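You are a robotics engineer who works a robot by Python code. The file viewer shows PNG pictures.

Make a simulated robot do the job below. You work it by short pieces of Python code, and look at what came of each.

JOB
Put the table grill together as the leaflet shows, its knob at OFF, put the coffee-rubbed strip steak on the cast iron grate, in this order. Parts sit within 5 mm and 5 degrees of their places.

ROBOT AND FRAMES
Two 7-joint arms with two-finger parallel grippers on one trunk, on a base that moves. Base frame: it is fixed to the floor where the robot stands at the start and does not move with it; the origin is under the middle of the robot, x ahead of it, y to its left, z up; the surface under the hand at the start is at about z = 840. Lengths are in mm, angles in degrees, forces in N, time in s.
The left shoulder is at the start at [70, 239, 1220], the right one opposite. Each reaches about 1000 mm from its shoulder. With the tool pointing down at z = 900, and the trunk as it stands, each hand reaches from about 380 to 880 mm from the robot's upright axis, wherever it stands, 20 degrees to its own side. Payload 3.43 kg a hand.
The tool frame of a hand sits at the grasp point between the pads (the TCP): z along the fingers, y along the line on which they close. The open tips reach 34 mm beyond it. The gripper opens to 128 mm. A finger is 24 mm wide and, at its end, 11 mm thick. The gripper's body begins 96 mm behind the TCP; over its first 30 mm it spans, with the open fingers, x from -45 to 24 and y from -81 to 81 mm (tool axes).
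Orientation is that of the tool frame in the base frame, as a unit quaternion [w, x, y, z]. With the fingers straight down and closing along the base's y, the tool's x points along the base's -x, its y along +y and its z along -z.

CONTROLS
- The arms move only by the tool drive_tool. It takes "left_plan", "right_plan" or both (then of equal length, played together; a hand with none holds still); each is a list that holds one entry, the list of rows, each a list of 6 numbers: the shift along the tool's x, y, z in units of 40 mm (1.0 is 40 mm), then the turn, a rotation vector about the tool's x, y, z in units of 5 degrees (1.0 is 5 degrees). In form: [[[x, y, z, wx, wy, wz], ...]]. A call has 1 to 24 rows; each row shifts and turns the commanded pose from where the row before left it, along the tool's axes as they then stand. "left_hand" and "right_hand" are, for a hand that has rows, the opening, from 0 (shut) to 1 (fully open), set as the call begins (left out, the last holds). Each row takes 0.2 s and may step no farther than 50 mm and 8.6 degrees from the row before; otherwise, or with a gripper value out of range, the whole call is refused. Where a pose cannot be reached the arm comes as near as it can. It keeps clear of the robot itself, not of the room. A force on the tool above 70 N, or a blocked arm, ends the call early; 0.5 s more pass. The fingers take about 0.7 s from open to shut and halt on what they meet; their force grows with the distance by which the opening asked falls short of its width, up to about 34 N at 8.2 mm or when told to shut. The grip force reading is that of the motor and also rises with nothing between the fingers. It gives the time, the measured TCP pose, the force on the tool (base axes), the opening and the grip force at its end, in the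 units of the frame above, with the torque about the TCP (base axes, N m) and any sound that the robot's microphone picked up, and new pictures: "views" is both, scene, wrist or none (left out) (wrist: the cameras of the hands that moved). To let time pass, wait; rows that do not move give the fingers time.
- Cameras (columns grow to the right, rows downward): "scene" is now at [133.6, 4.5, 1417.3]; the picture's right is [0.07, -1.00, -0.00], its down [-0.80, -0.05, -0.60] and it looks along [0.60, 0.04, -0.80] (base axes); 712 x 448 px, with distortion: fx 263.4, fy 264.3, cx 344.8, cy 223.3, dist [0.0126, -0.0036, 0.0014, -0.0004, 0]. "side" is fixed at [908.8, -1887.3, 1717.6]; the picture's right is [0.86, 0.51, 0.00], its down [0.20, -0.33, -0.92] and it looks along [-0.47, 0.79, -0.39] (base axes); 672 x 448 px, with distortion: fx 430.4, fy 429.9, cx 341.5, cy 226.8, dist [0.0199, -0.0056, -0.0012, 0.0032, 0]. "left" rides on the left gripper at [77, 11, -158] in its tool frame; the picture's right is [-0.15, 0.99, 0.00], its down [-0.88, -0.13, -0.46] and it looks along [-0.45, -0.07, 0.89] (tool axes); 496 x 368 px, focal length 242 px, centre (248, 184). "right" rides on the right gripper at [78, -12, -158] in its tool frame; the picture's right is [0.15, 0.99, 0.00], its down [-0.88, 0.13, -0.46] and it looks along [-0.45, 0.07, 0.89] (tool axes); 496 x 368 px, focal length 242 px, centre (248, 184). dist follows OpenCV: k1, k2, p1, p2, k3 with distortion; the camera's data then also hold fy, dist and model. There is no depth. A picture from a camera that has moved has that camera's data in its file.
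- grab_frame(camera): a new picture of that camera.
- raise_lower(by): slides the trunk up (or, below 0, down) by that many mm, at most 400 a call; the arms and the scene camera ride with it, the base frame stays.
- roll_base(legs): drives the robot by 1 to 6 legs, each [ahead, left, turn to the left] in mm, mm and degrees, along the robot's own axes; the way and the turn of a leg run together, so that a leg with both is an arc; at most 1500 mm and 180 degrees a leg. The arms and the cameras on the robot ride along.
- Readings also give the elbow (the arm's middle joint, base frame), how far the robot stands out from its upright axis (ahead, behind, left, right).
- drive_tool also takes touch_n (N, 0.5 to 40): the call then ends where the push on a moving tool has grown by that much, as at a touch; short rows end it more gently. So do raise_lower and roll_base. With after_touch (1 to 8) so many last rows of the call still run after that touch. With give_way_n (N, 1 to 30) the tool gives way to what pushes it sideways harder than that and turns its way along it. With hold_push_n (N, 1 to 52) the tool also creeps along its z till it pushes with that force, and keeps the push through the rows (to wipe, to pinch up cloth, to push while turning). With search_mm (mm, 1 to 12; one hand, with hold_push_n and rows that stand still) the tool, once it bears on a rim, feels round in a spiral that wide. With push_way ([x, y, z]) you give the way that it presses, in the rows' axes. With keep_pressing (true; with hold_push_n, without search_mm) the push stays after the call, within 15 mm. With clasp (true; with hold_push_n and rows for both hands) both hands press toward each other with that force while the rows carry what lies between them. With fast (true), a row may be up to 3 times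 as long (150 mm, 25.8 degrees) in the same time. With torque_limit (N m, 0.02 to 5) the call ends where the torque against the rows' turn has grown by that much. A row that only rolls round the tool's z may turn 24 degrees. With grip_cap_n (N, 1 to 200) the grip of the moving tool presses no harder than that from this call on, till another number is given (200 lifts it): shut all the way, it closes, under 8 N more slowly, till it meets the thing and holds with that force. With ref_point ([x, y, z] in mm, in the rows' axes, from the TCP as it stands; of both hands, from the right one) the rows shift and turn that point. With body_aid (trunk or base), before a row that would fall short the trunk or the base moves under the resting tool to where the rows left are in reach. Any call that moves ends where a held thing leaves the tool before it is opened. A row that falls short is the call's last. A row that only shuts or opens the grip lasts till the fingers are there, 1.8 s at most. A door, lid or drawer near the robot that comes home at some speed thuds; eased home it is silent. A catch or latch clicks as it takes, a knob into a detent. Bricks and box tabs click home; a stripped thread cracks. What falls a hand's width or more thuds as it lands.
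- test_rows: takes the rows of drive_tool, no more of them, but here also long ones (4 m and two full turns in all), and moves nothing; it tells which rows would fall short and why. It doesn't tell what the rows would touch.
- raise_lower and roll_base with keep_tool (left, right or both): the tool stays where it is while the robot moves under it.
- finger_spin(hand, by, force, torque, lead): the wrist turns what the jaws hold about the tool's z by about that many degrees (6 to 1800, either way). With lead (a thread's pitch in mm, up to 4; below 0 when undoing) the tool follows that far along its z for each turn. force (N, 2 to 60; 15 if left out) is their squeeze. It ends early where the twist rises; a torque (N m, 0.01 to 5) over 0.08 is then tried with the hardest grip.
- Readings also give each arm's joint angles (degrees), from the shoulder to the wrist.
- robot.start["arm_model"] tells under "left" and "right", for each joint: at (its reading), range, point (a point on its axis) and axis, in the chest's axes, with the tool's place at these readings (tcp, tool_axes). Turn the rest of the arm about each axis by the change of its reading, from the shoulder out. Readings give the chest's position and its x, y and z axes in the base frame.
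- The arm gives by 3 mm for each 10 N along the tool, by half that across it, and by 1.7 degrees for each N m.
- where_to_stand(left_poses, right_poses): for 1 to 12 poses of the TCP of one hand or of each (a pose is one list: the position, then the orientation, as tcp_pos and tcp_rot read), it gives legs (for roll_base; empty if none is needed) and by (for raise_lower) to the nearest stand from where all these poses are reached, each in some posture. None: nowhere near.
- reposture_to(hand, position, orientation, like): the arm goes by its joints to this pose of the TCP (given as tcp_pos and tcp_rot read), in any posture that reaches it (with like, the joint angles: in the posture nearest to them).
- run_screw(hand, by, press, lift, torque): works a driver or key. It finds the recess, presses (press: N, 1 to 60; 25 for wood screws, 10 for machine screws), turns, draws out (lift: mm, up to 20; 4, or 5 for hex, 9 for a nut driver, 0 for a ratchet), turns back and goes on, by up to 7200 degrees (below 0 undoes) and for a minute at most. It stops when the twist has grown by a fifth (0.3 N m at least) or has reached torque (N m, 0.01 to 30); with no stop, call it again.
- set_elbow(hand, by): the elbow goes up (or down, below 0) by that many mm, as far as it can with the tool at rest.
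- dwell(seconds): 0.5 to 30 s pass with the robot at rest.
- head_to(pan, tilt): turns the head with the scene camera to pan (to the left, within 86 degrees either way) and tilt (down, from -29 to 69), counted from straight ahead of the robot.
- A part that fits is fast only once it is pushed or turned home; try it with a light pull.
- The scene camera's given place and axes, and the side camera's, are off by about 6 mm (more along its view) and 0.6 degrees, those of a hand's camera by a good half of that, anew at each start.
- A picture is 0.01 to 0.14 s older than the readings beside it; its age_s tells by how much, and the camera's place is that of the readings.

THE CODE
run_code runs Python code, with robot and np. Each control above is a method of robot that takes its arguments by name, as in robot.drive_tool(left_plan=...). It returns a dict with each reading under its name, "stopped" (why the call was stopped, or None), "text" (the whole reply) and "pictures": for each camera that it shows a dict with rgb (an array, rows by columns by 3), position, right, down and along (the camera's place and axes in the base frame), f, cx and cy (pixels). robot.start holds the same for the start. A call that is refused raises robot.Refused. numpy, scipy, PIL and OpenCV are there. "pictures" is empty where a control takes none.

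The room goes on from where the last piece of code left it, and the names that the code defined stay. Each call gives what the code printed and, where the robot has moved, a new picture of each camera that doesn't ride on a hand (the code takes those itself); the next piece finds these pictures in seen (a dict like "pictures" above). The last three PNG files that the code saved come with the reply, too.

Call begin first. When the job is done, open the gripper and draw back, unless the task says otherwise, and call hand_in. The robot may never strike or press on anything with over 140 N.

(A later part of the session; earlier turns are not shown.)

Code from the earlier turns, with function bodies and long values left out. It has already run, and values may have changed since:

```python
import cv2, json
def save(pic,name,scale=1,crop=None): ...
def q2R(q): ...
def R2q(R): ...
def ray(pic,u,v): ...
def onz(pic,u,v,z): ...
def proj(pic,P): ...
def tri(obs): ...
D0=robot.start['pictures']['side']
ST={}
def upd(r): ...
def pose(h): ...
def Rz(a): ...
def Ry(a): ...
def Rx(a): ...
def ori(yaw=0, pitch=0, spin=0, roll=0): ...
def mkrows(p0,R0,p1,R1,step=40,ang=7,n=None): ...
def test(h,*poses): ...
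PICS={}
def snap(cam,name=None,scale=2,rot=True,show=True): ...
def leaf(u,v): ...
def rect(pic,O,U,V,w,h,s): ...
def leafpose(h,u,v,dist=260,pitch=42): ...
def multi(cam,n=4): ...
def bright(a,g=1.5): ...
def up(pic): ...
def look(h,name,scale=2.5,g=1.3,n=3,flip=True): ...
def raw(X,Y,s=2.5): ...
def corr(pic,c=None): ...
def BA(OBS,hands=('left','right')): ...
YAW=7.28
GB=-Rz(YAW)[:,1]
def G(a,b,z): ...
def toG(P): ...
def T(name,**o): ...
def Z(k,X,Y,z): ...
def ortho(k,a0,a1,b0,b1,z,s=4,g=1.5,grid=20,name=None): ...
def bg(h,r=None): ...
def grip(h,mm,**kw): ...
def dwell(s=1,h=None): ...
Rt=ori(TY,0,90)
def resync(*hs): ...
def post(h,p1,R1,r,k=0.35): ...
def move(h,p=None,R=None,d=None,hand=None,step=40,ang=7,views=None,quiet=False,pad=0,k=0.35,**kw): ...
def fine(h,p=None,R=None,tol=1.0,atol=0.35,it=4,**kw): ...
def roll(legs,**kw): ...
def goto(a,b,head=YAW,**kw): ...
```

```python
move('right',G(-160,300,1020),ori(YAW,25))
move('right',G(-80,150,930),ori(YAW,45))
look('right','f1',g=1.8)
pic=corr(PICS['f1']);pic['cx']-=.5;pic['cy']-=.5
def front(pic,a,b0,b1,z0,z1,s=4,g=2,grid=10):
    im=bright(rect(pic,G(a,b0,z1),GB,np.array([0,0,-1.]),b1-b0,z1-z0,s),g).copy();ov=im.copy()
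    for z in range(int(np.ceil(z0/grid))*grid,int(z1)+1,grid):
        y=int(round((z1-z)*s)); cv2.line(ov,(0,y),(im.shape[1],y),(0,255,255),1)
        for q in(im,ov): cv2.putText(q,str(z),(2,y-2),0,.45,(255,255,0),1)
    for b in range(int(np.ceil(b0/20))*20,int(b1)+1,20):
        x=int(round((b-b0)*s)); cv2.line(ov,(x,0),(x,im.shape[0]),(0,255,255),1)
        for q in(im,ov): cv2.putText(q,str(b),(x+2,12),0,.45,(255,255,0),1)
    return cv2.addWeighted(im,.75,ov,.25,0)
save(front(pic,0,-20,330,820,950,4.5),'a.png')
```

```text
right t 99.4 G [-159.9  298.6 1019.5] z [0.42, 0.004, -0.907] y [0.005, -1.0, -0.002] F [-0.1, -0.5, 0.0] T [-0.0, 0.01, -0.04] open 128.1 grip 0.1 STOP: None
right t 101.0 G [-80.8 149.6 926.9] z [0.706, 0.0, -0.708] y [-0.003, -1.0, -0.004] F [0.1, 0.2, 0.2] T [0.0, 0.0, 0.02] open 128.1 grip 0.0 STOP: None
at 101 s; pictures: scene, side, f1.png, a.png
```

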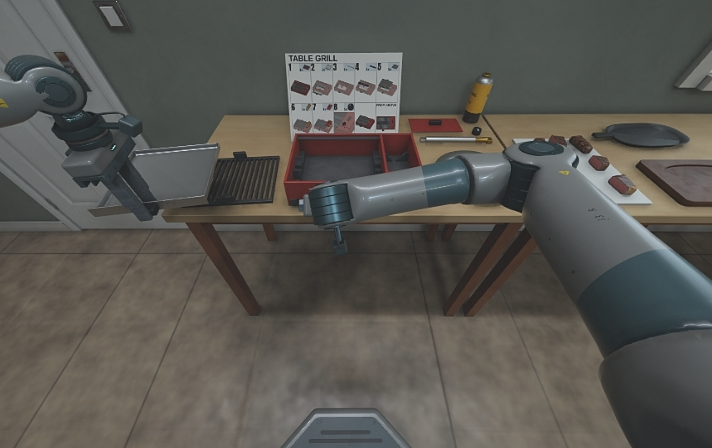

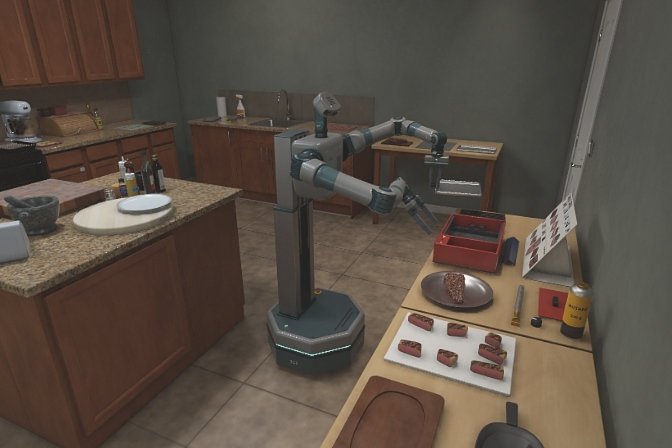

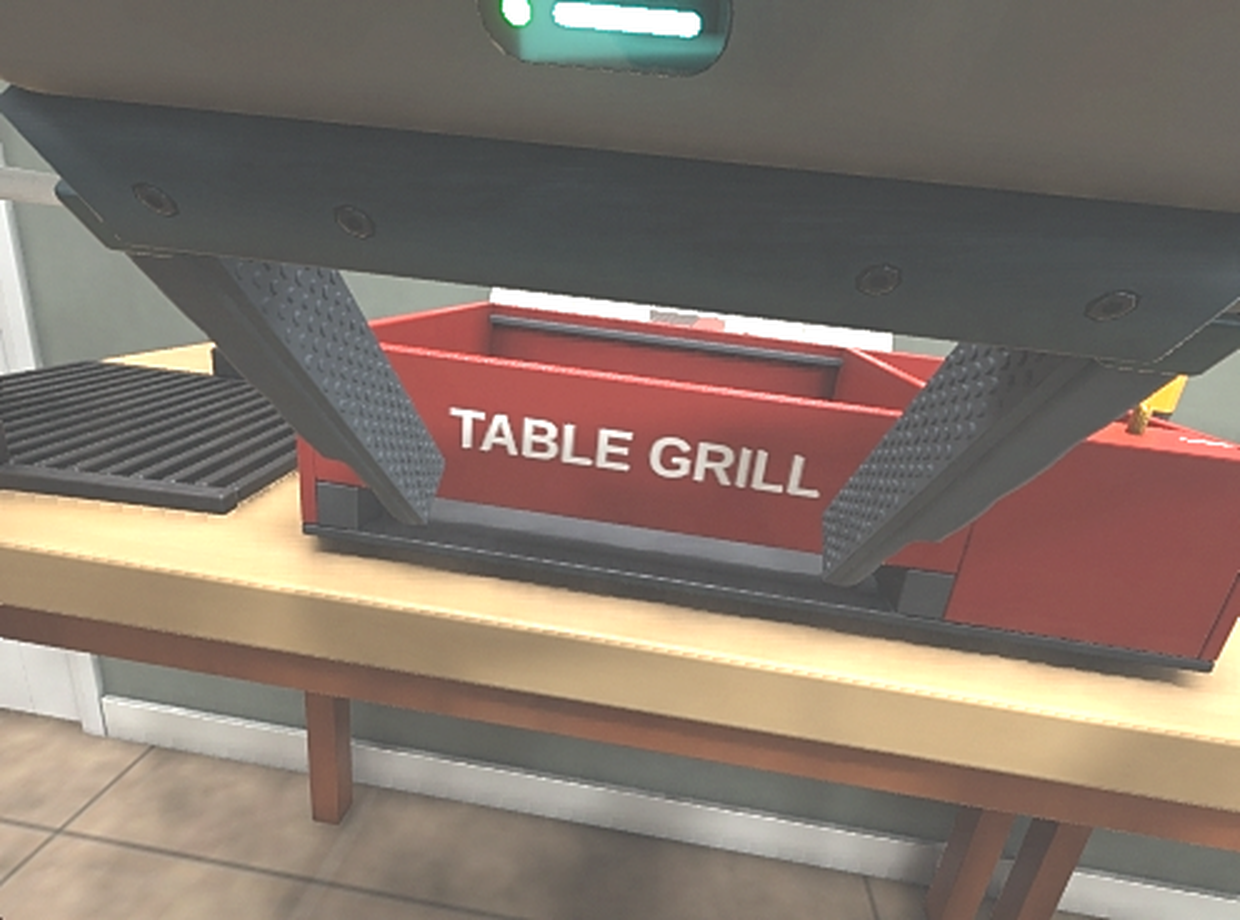

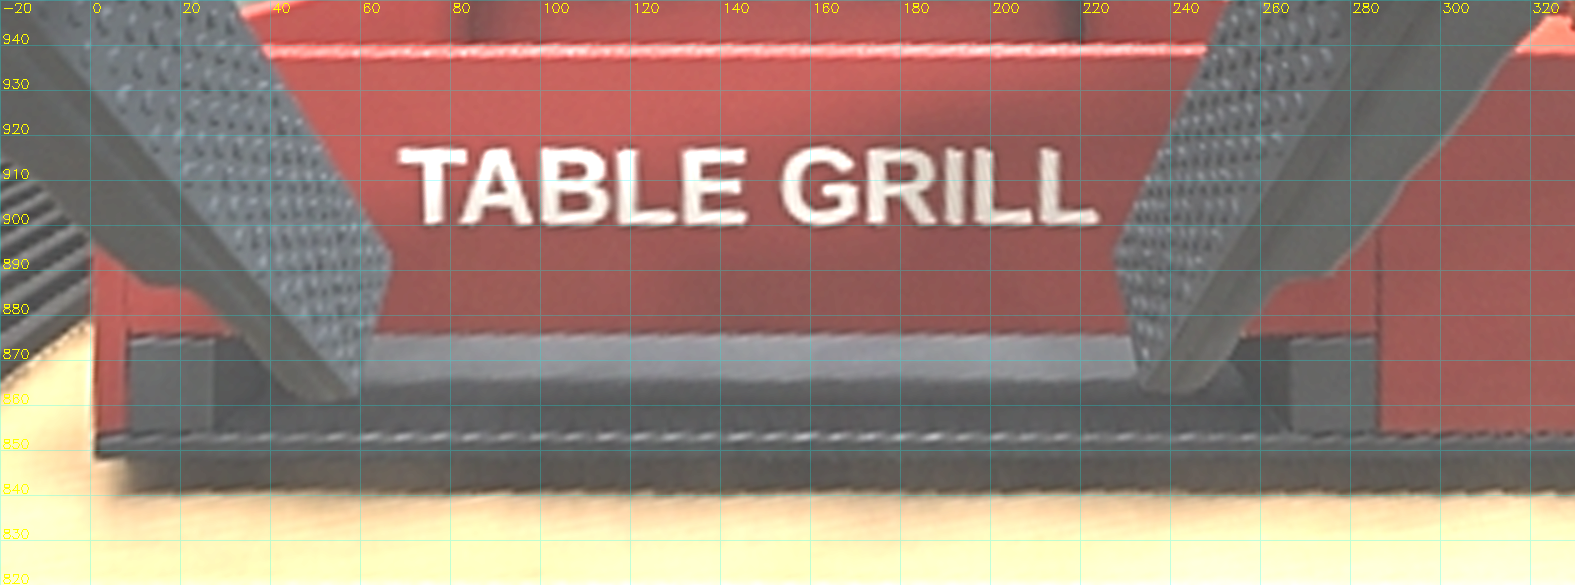

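```python
move('right',G(-120,380,1020),ori(YAW+30,25))
move('right',G(-50,370,965),ori(YAW+60,35))
Ri=ori(YAW,0,90)
test('left',(G(-280,100,1000),Ri),(G(-280,147,893),Ri),(G(-30,147,893),Ri))
move('left',G(-280,0,1015),Ri,step=25)
move('left',G(-280,147,960),Ri,step=25)
fine('left',G(-275,147,905),Ri,step=15)
look('right','f2',g=1.5)
look('left','f3',g=1.5)
```

```text
right t 103.0 G [-119.   380.2 1023.3] z [0.37, -0.218, -0.903] y [-0.503, -0.864, 0.003] F [0.2, -0.4, 0.1] T [0.05, 0.01, -0.04] open 128.1 grip 0.1 STOP: None
right t 104.4 G [-69.9 373.3 981.2] z [0.327, -0.421, -0.846] y [-0.783, -0.622, 0.007] F [-0.6, -0.7, -0.3] T [-0.01, -0.01, -0.05] open 128.1 grip 0.0 STOP: None
    ['right hand out of reach, approached as far as the arm can: row 4 (row 4: joint 7 at its end (1 is at the shoulder); short by 8.0 mm and 3.0 degrees)']
every row is in reach
left t 107.5 G [-281.1   -0.3 1015.7] z [0.0, 0.0, -1.0] y [-1.0, -0.005, 0.0] F [0.5, -0.2, -1.5] T [0.0, -0.25, -0.05] open 32.6 grip 33.9 STOP: None
left t 110.2 G [-281.5  146.9  960.2] z [-0.0, 0.003, -1.0] y [-1.0, -0.003, 0.0] F [0.4, 0.1, -2.7] T [0.01, -0.3, 0.02] open 32.6 grip 33.6 STOP: None
left t 111.5 G [-275.   147.1  905.5] z [-0.003, 0.003, -1.0] y [-1.0, -0.003, 0.003] F [0.2, -0.2, -2.0] T [0.01, -0.28, -0.02] open 32.6 grip 33.9 STOP: None
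at 112 s; pictures: scene, side, f2.png, f3.png
```

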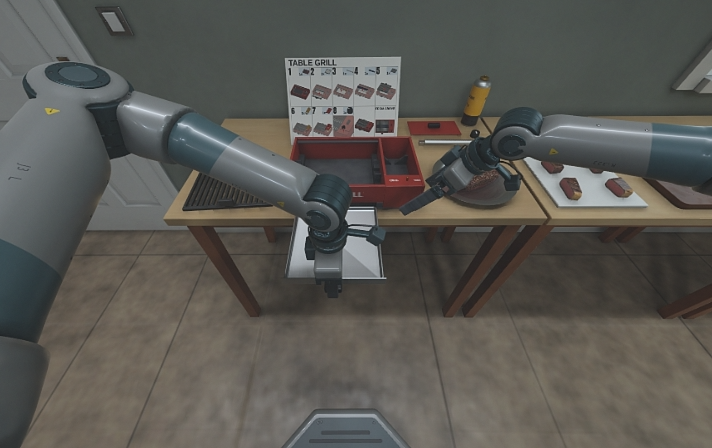

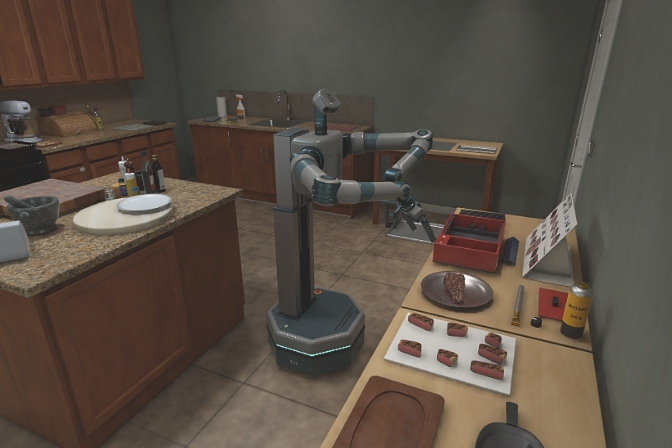

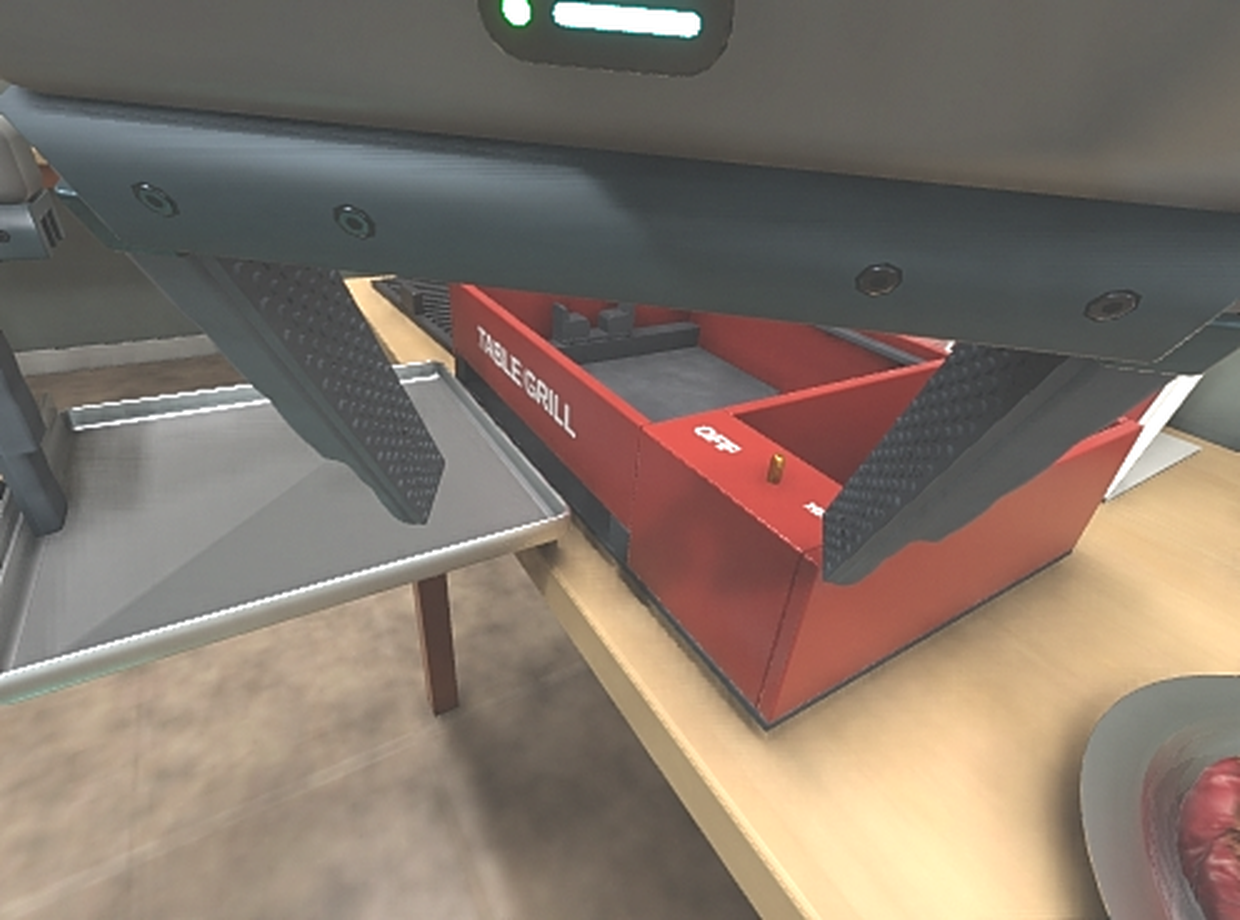

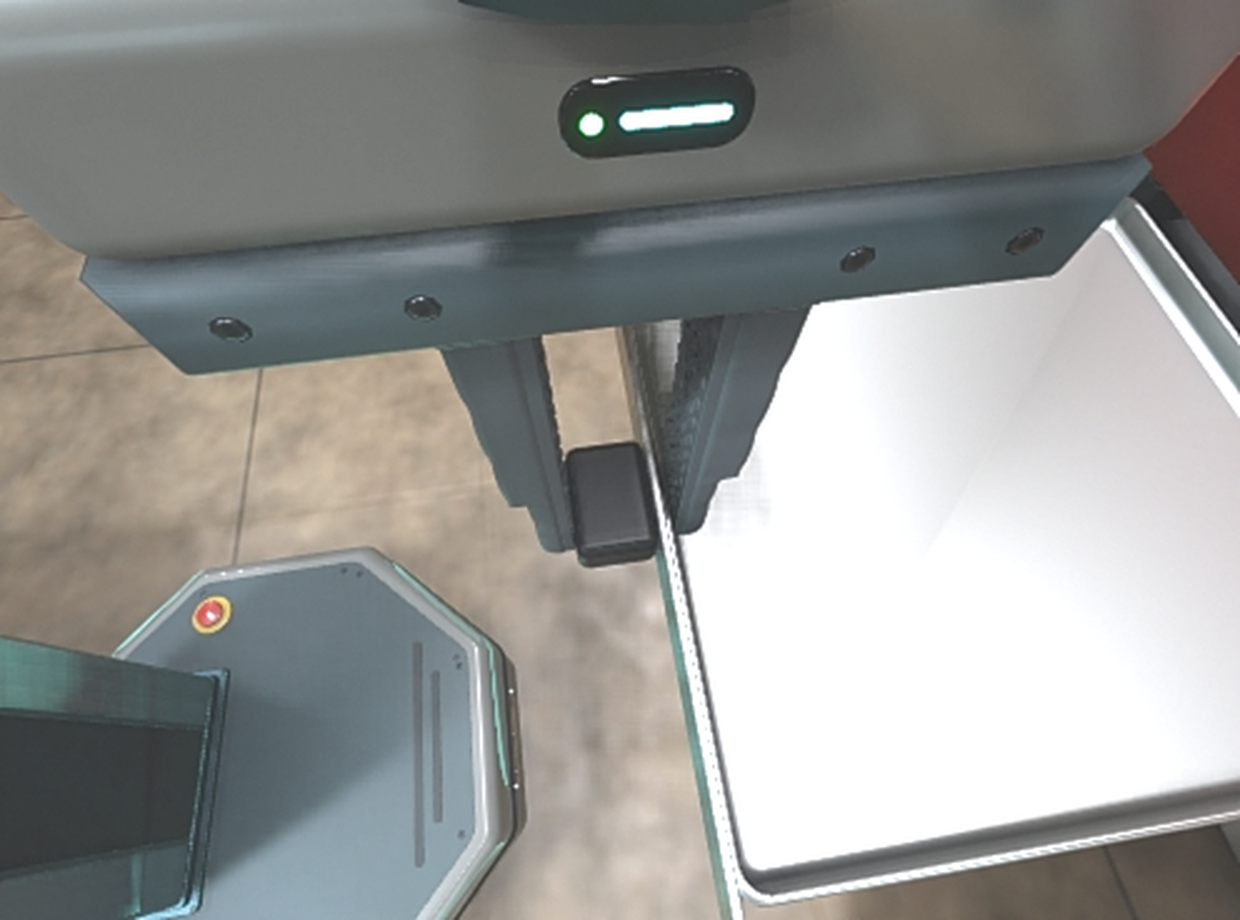

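```python
def overlay(k,polys,crop=None,s=5,g=1.5,name='a'):
    pic=corr(PICS[k]); im=cv2.resize(bright(up(pic),g),None,fx=s,fy=s,interpolation=cv2.INTER_CUBIC)
    for P,c in polys:
        uv=proj(pic,np.array(P)); xy=np.stack([(496-uv[:,0])*s-.5,(368-uv[:,1])*s-.5],1)
        if len(xy)==1: cv2.drawMarker(im,tuple(int(round(t)) for t in xy[0]),c,cv2.MARKER_CROSS,12,1)
        else: cv2.polylines(im,[np.round(xy*16).astype(np.int32)],True,c,1,cv2.LINE_AA,4)
    if crop: im=im[int(crop[1]*s/2.5):int(crop[3]*s/2.5),int(crop[0]*s/2.5):int(crop[2]*s/2.5)]
    if name: save(im,name+'.png')
    return im
def grect(a0,a1,b0,b1,z): return [G(a0,b0,z),G(a1,b0,z),G(a1,b1,z),G(a0,b1,z)]
BODY=[(grect(0,258,0,400,937),(0,255,0)),(grect(0,258,0,400,848),(0,255,0)),([G(0,26,852),G(0,268,852),G(0,268,875),G(0,26,875)],(255,255,0)),([G(22.7,351.6,949.4)],(0,255,255))]
def traypoly(z):
    p,R=pose('left'); return [p+R@np.array([x,-y,z]) for x,y in((114.5,13.5),(114.5,250),(-114.5,250),(-114.5,13.5))]
fine('left',G(-262,147,893.5),Ri,step=5)
look('right','f2',g=1.5)
overlay('f2',BODY+[(traypoly(20.5),(255,0,255))],crop=(300,250,900,750),s=6);
```

```text
left t 114.5 G [-261.5  146.8  893.2] z [0.0, -0.006, -1.0] y [-1.0, -0.005, -0.0] F [-0.2, -0.7, -2.6] T [-0.05, -0.26, -0.01] open 32.6 grip 34.3 STOP: None
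at 114 s; pictures: scene, side, f2.png, a.png
```

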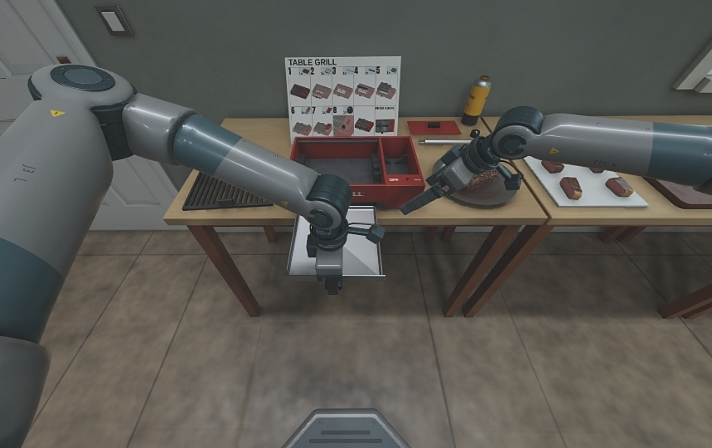

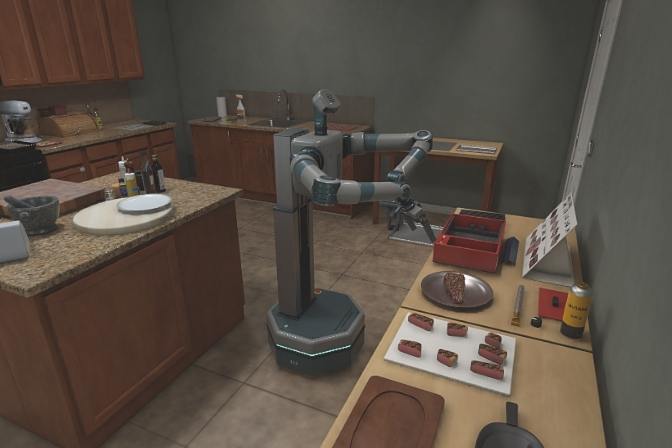

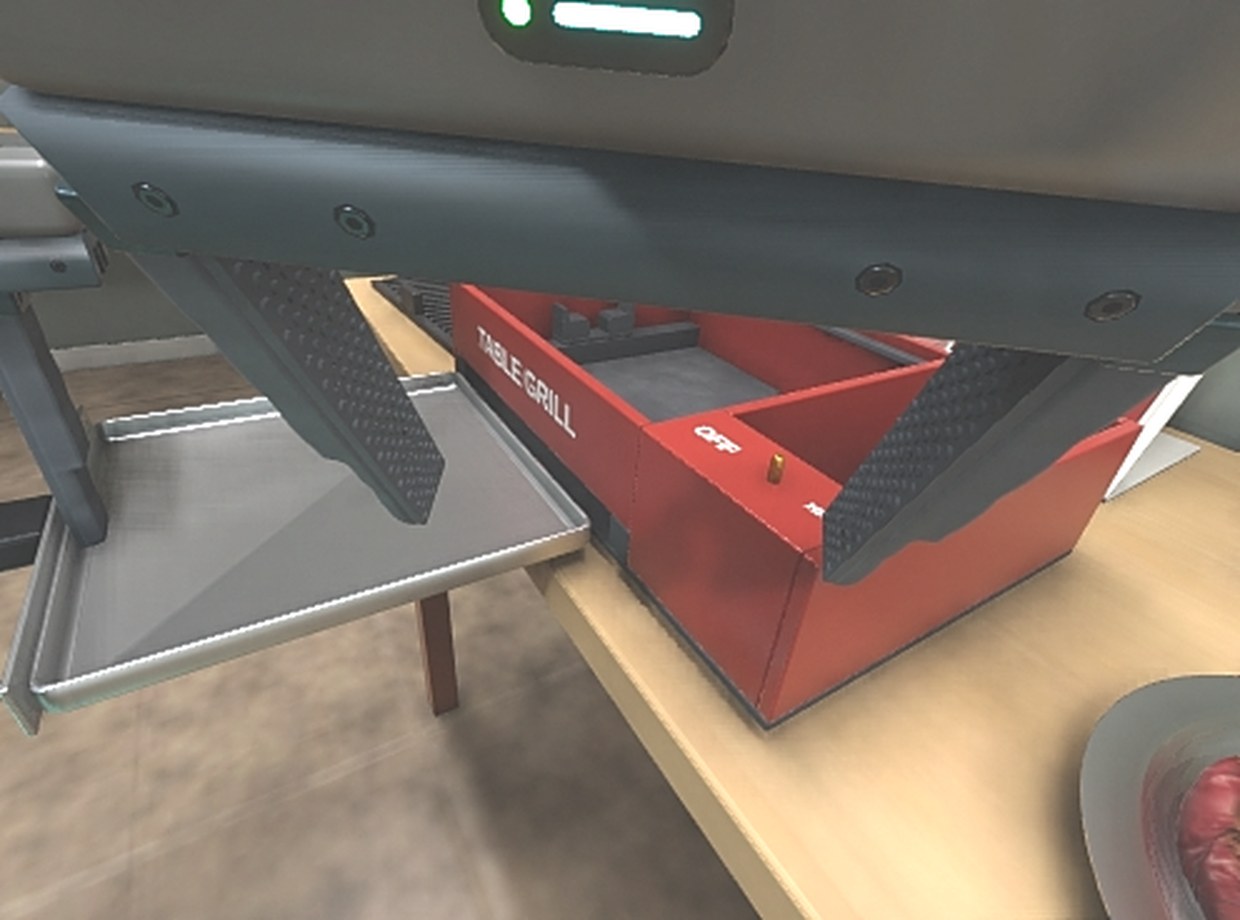

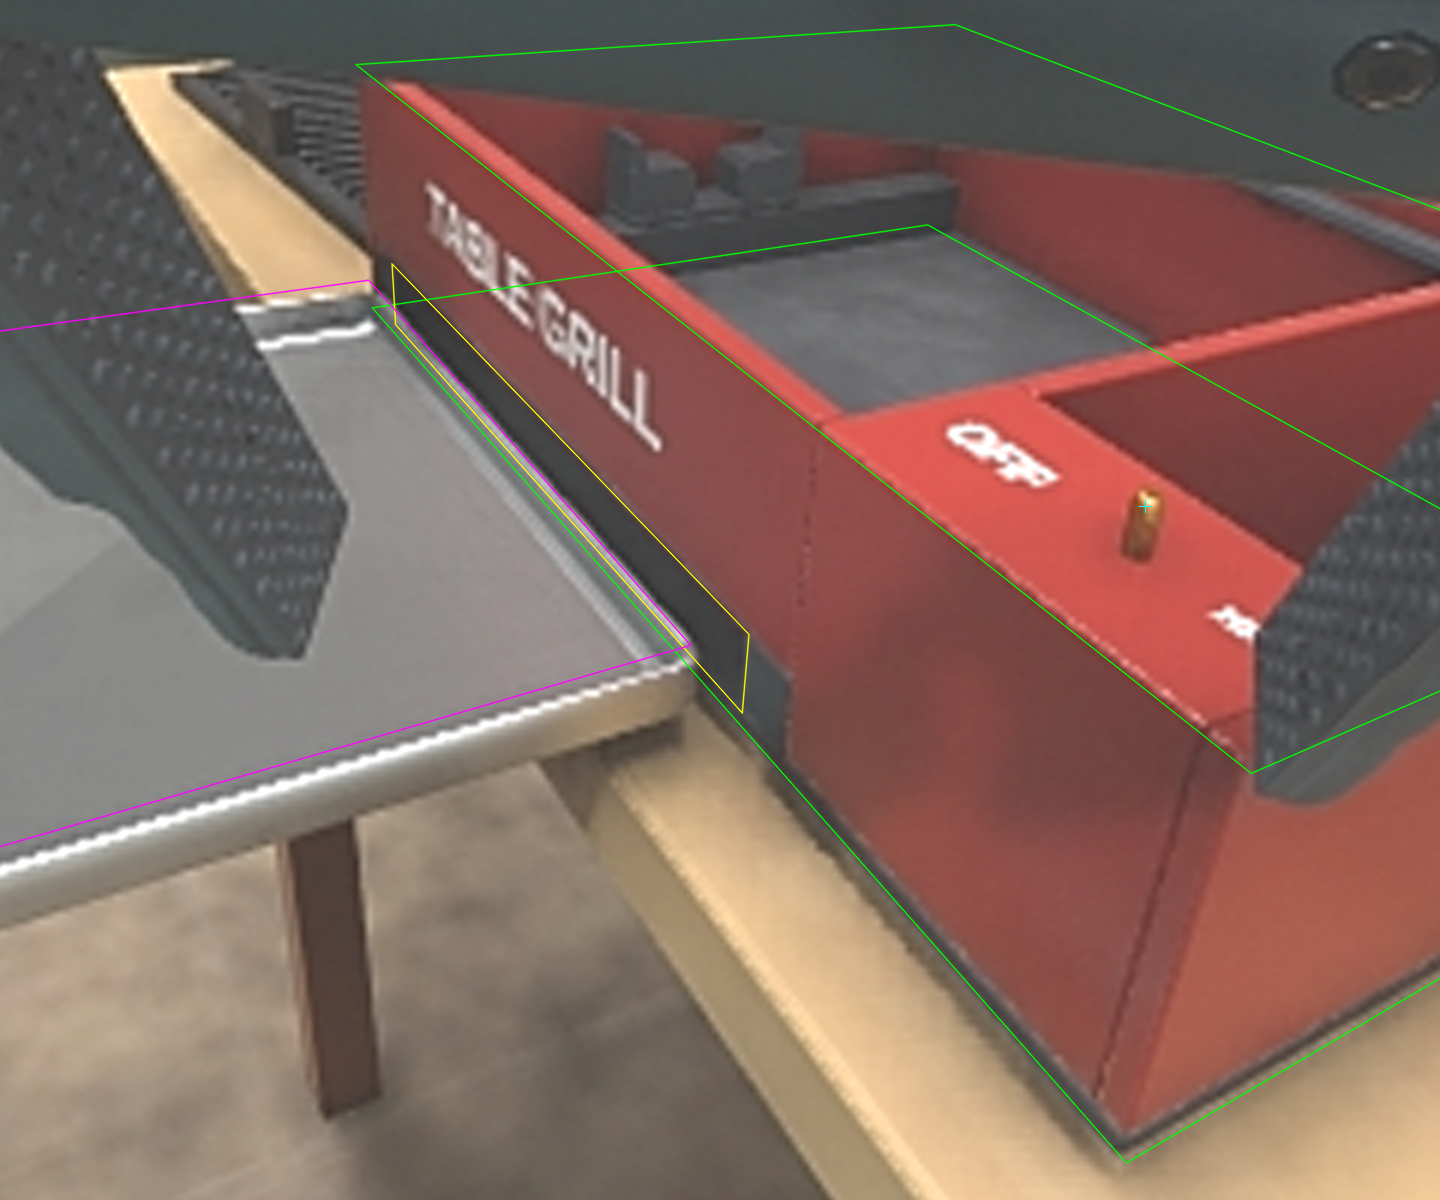

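```python
r=move('left',G(-225,147.3,894),Ri,step=4,touch_n=4)
if not r['stopped']:
    r=move('left',G(-140,147.3,893),Ri,step=5,touch_n=5)
look('right','f2',g=1.5)
```

```text
left t 115.8 G [-254.9  147.6  892.3] z [0.0, -0.006, -1.0] y [-1.0, -0.004, -0.0] F [-0.8, -0.0, -2.8] T [-0.02, -0.3, 0.07] open 32.6 grip 33.7 STOP: stopped in row 4 (left hand): the force on the tool changed by as much as was asked; the commanded pose now lies on the row's line, as far along as the tool got
    ["stopped in row 4 (left hand): the force on the tool changed by as much as was asked; the commanded pose now lies on the row's line, as far along as the tool got"]
at 116 s; pictures: scene, side, f2.png
```

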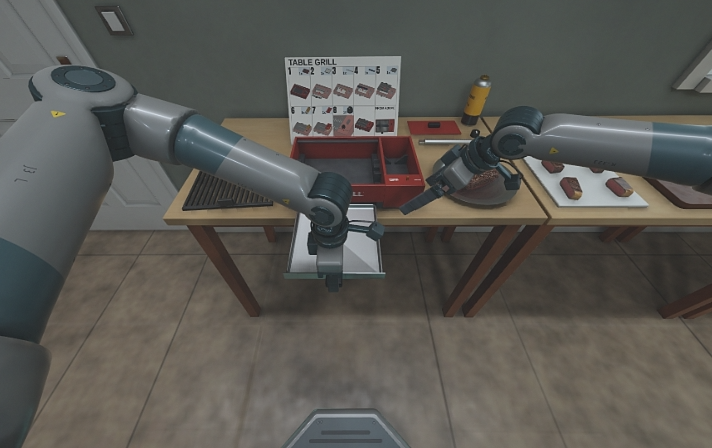

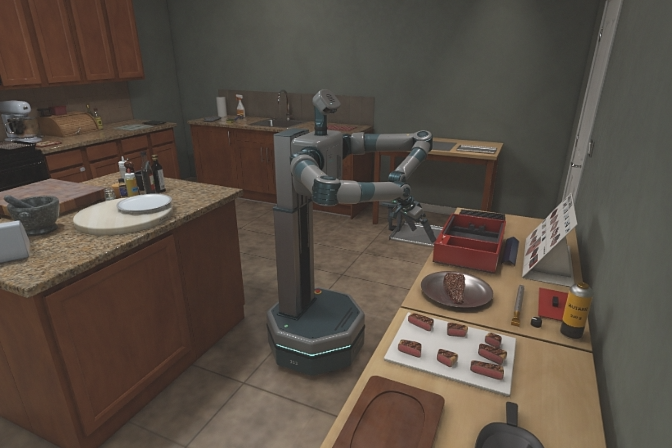

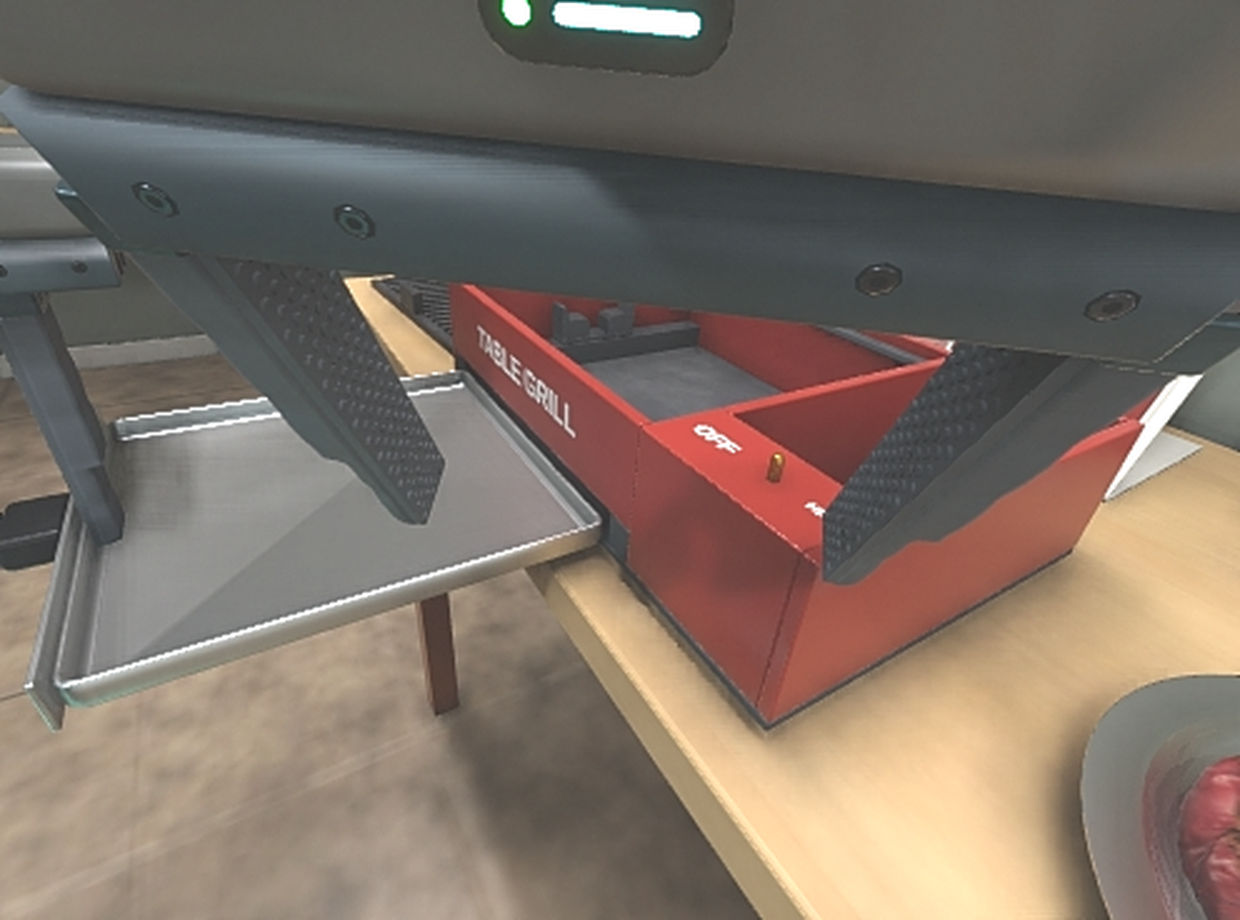

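```python
look('left','f3',g=1.2)
overlay('f2',BODY+[(traypoly(20.5),(255,0,255)),(traypoly(37.5),(0,255,255))],crop=(400,330,680,600),s=12,g=2,name='a')
overlay('f3',BODY+[(traypoly(20.5),(255,0,255)),(traypoly(37.5),(0,255,255))],crop=(1040,120,1240,420),s=10,g=2,name='b');
```

```text
at 116 s; pictures: f3.png, a.png, b.png
```

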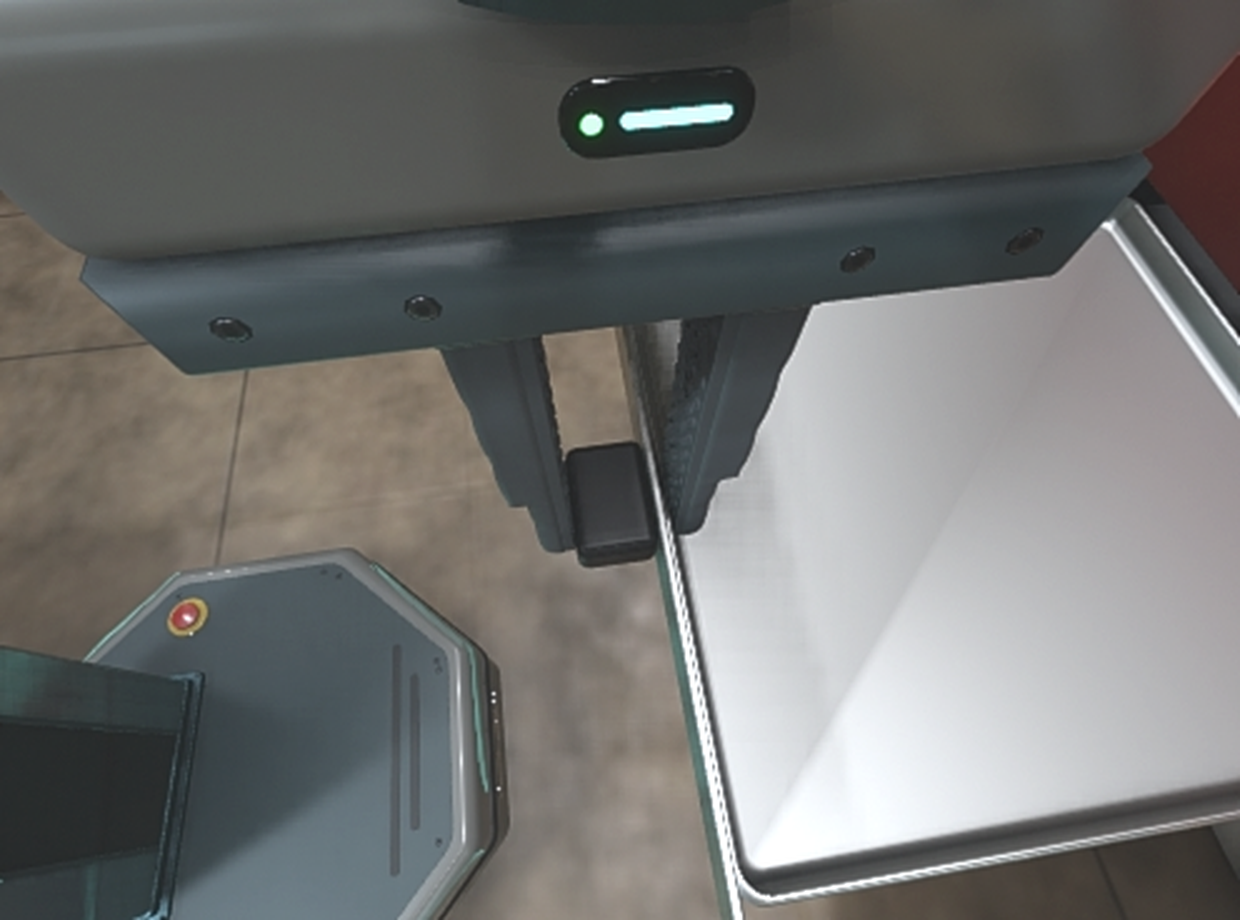

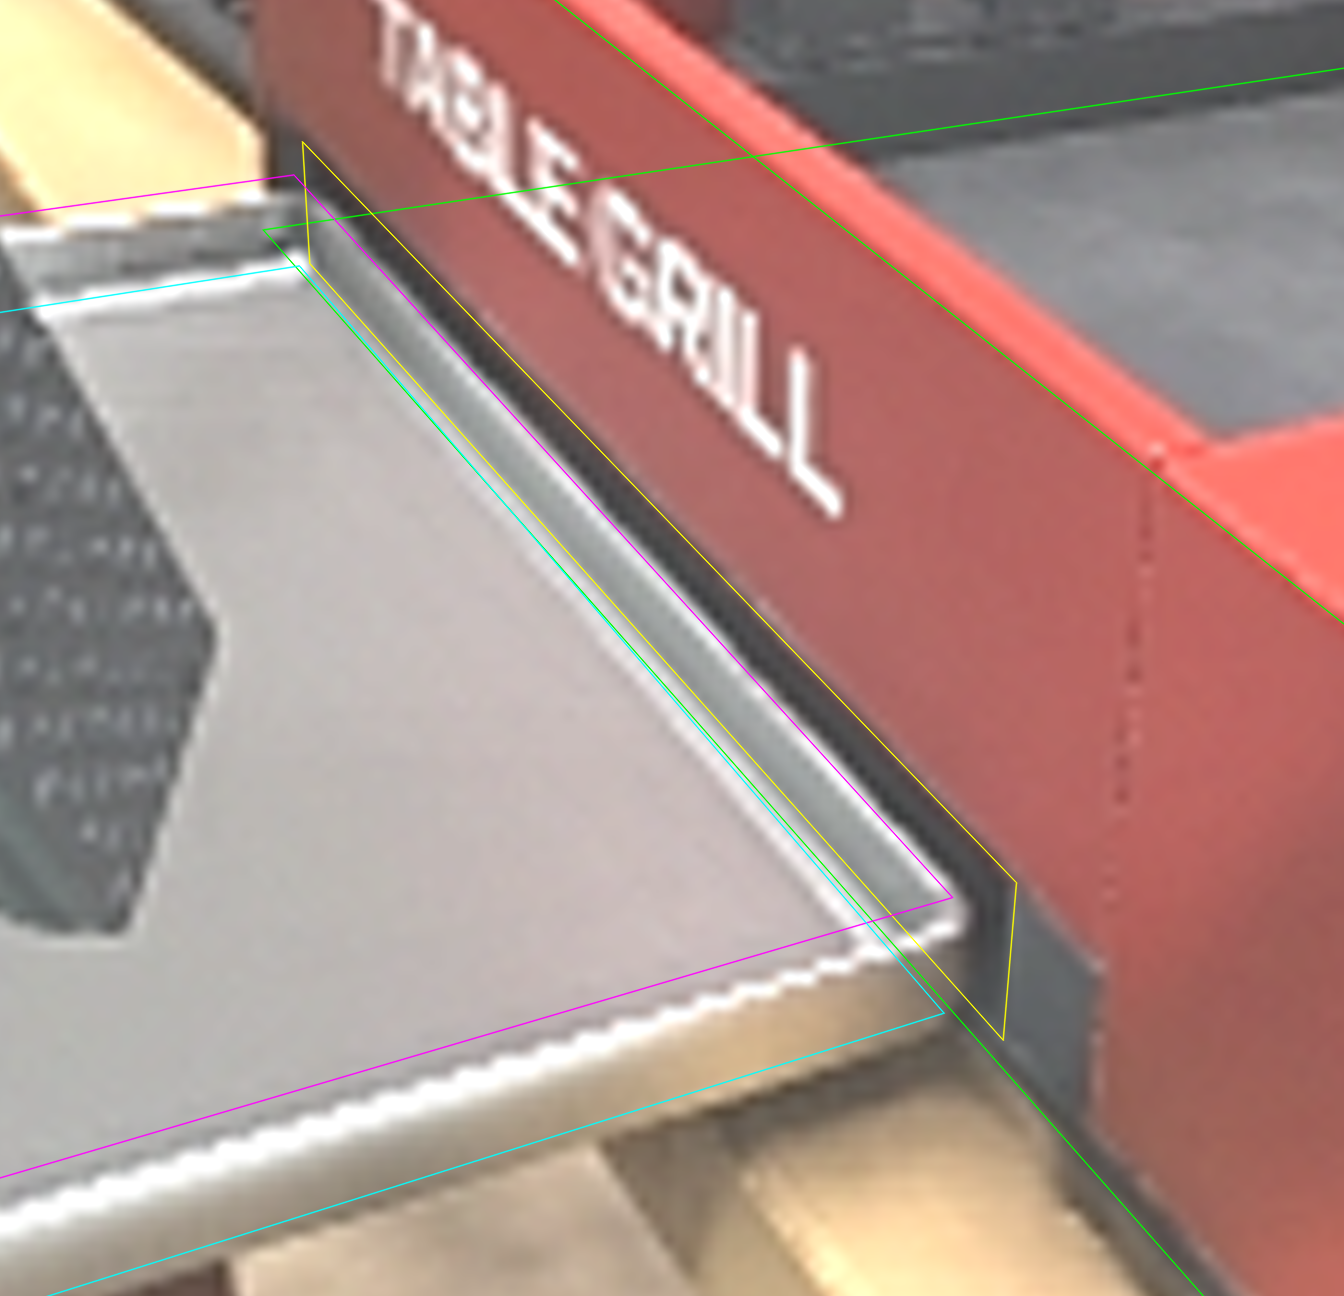

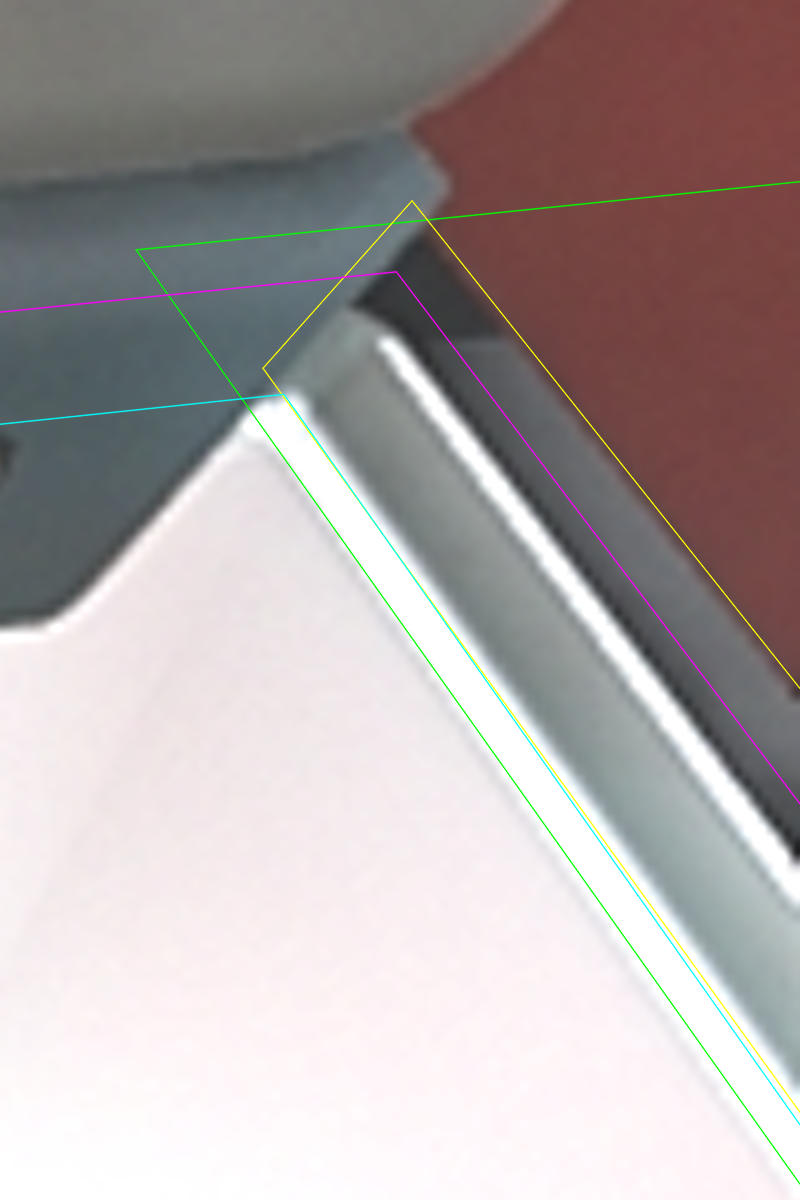

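```python
move('left',G(-261,147,897),Ri,step=4)
fine('left',G(-260,147,897),Ri,step=4)
r=move('left',G(-225,147,897),Ri,step=4,touch_n=4)
if not r['stopped']:
    r=move('left',G(-140,147,896),Ri,step=5,touch_n=5)
look('right','f2',g=1.5)
```

```text
left t 116.8 G [-261.2  145.   899.7] z [0.001, 0.007, -1.0] y [-1.0, 0.002, -0.001] F [0.2, 0.0, -2.2] T [0.0, -0.26, -0.04] open 32.6 grip 34.1 STOP: None
left t 118.8 G [-260.8  146.7  896.7] z [0.001, 0.002, -1.0] y [-1.0, -0.005, -0.001] F [0.0, -0.2, -2.5] T [0.01, -0.28, 0.0] open 32.6 grip 34.3 STOP: None
left t 121.1 G [-226.2  147.1  897. ] z [0.001, 0.002, -1.0] y [-1.0, -0.005, -0.001] F [-0.2, -0.0, -1.8] T [-0.01, -0.26, -0.01] open 32.6 grip 33.8 STOP: None
left t 125.2 G [-141.3  147.8  895.2] z [-0.001, 0.001, -1.0] y [-1.0, 0.003, 0.002] F [-0.1, -0.5, -2.5] T [0.04, -0.29, 0.0] open 32.6 grip 34.1 STOP: None
at 125 s; pictures: scene, side, f2.png
```

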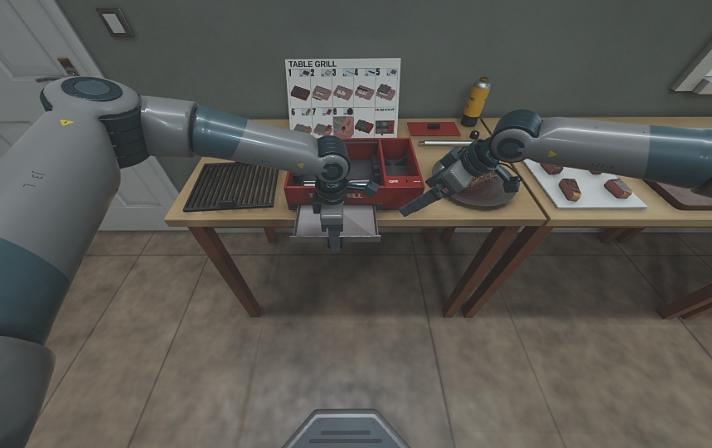

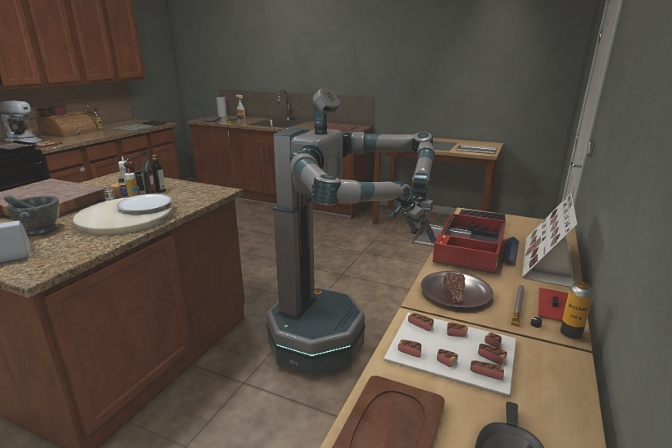

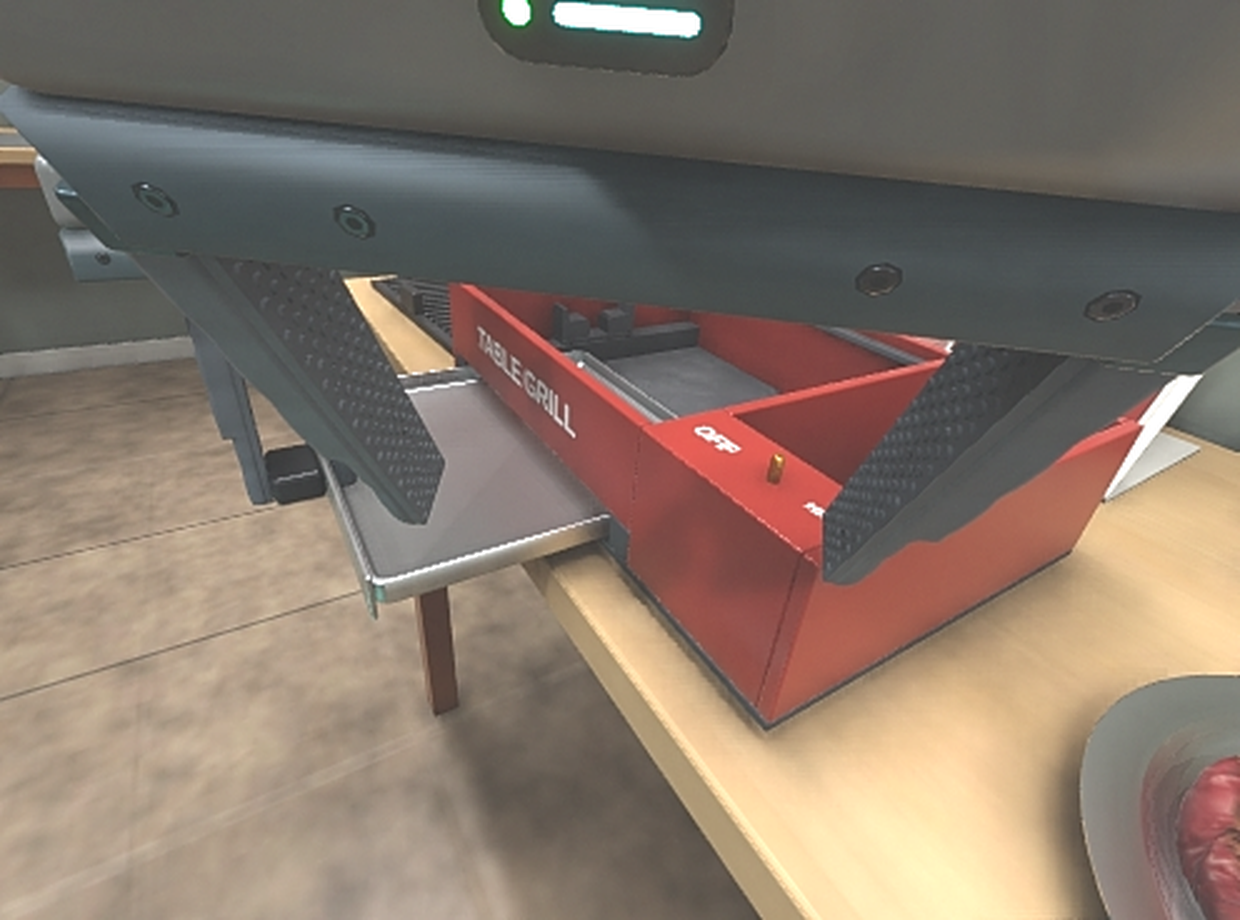

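```python
r=move('left',G(-62,147.3,894.5),Ri,step=5,touch_n=5)
if not r['stopped']:
    r=move('left',d=[0,0,-7],step=1,touch_n=2.5)
    dwell(.6,'left')
    grip('left',46)
    move('left',d=[0,0,35],step=8)
look('left','f3',g=1.2)
```

```text
left t 128.9 G [-62.5 148.9 891.9] z [0.0, -0.003, -1.0] y [-1.0, 0.002, -0.0] F [0.8, 0.0, 0.7] T [0.04, -0.12, 0.03] open 32.6 grip 34.3 STOP: None
left t 130.0 G [-63.5 147.5 893.4] z [0.0, -0.003, -1.0] y [-1.0, 0.002, -0.0] F [0.4, -0.1, 0.0] T [-0.15, -0.09, -0.01] open 32.6 grip 33.9 STOP: stopped in row 3 (left hand): the force on the tool changed by as much as was asked; the commanded pose now lies on the row's line, as far along as the tool got
    ["stopped in row 3 (left hand): the force on the tool changed by as much as was asked; the commanded pose now lies on the row's line, as far along as the tool got"]
left t 130.6 G [-63.6 147.3 893.4] z [0.0, -0.003, -1.0] y [-1.0, 0.002, -0.0] F [0.4, 0.2, 0.3] T [0.0, -0.08, 0.01] open 32.6 grip 34.3 STOP: None
left t 131.3 G [-63.4 147.3 893.4] z [0.0, -0.003, -1.0] y [-1.0, 0.002, -0.0] F [0.1, -0.4, -0.7] T [-0.01, 0.01, -0.02] open 46.4 grip 0.0 STOP: None
left t 132.8 G [-62.4 147.6 928.3] z [0.0, -0.003, -1.0] y [-1.0, 0.002, -0.0] F [-0.1, -0.0, -0.3] T [-0.01, -0.01, 0.01] open 46.4 grip 0.0 STOP: None
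at 133 s; pictures: scene, side, f3.png
```

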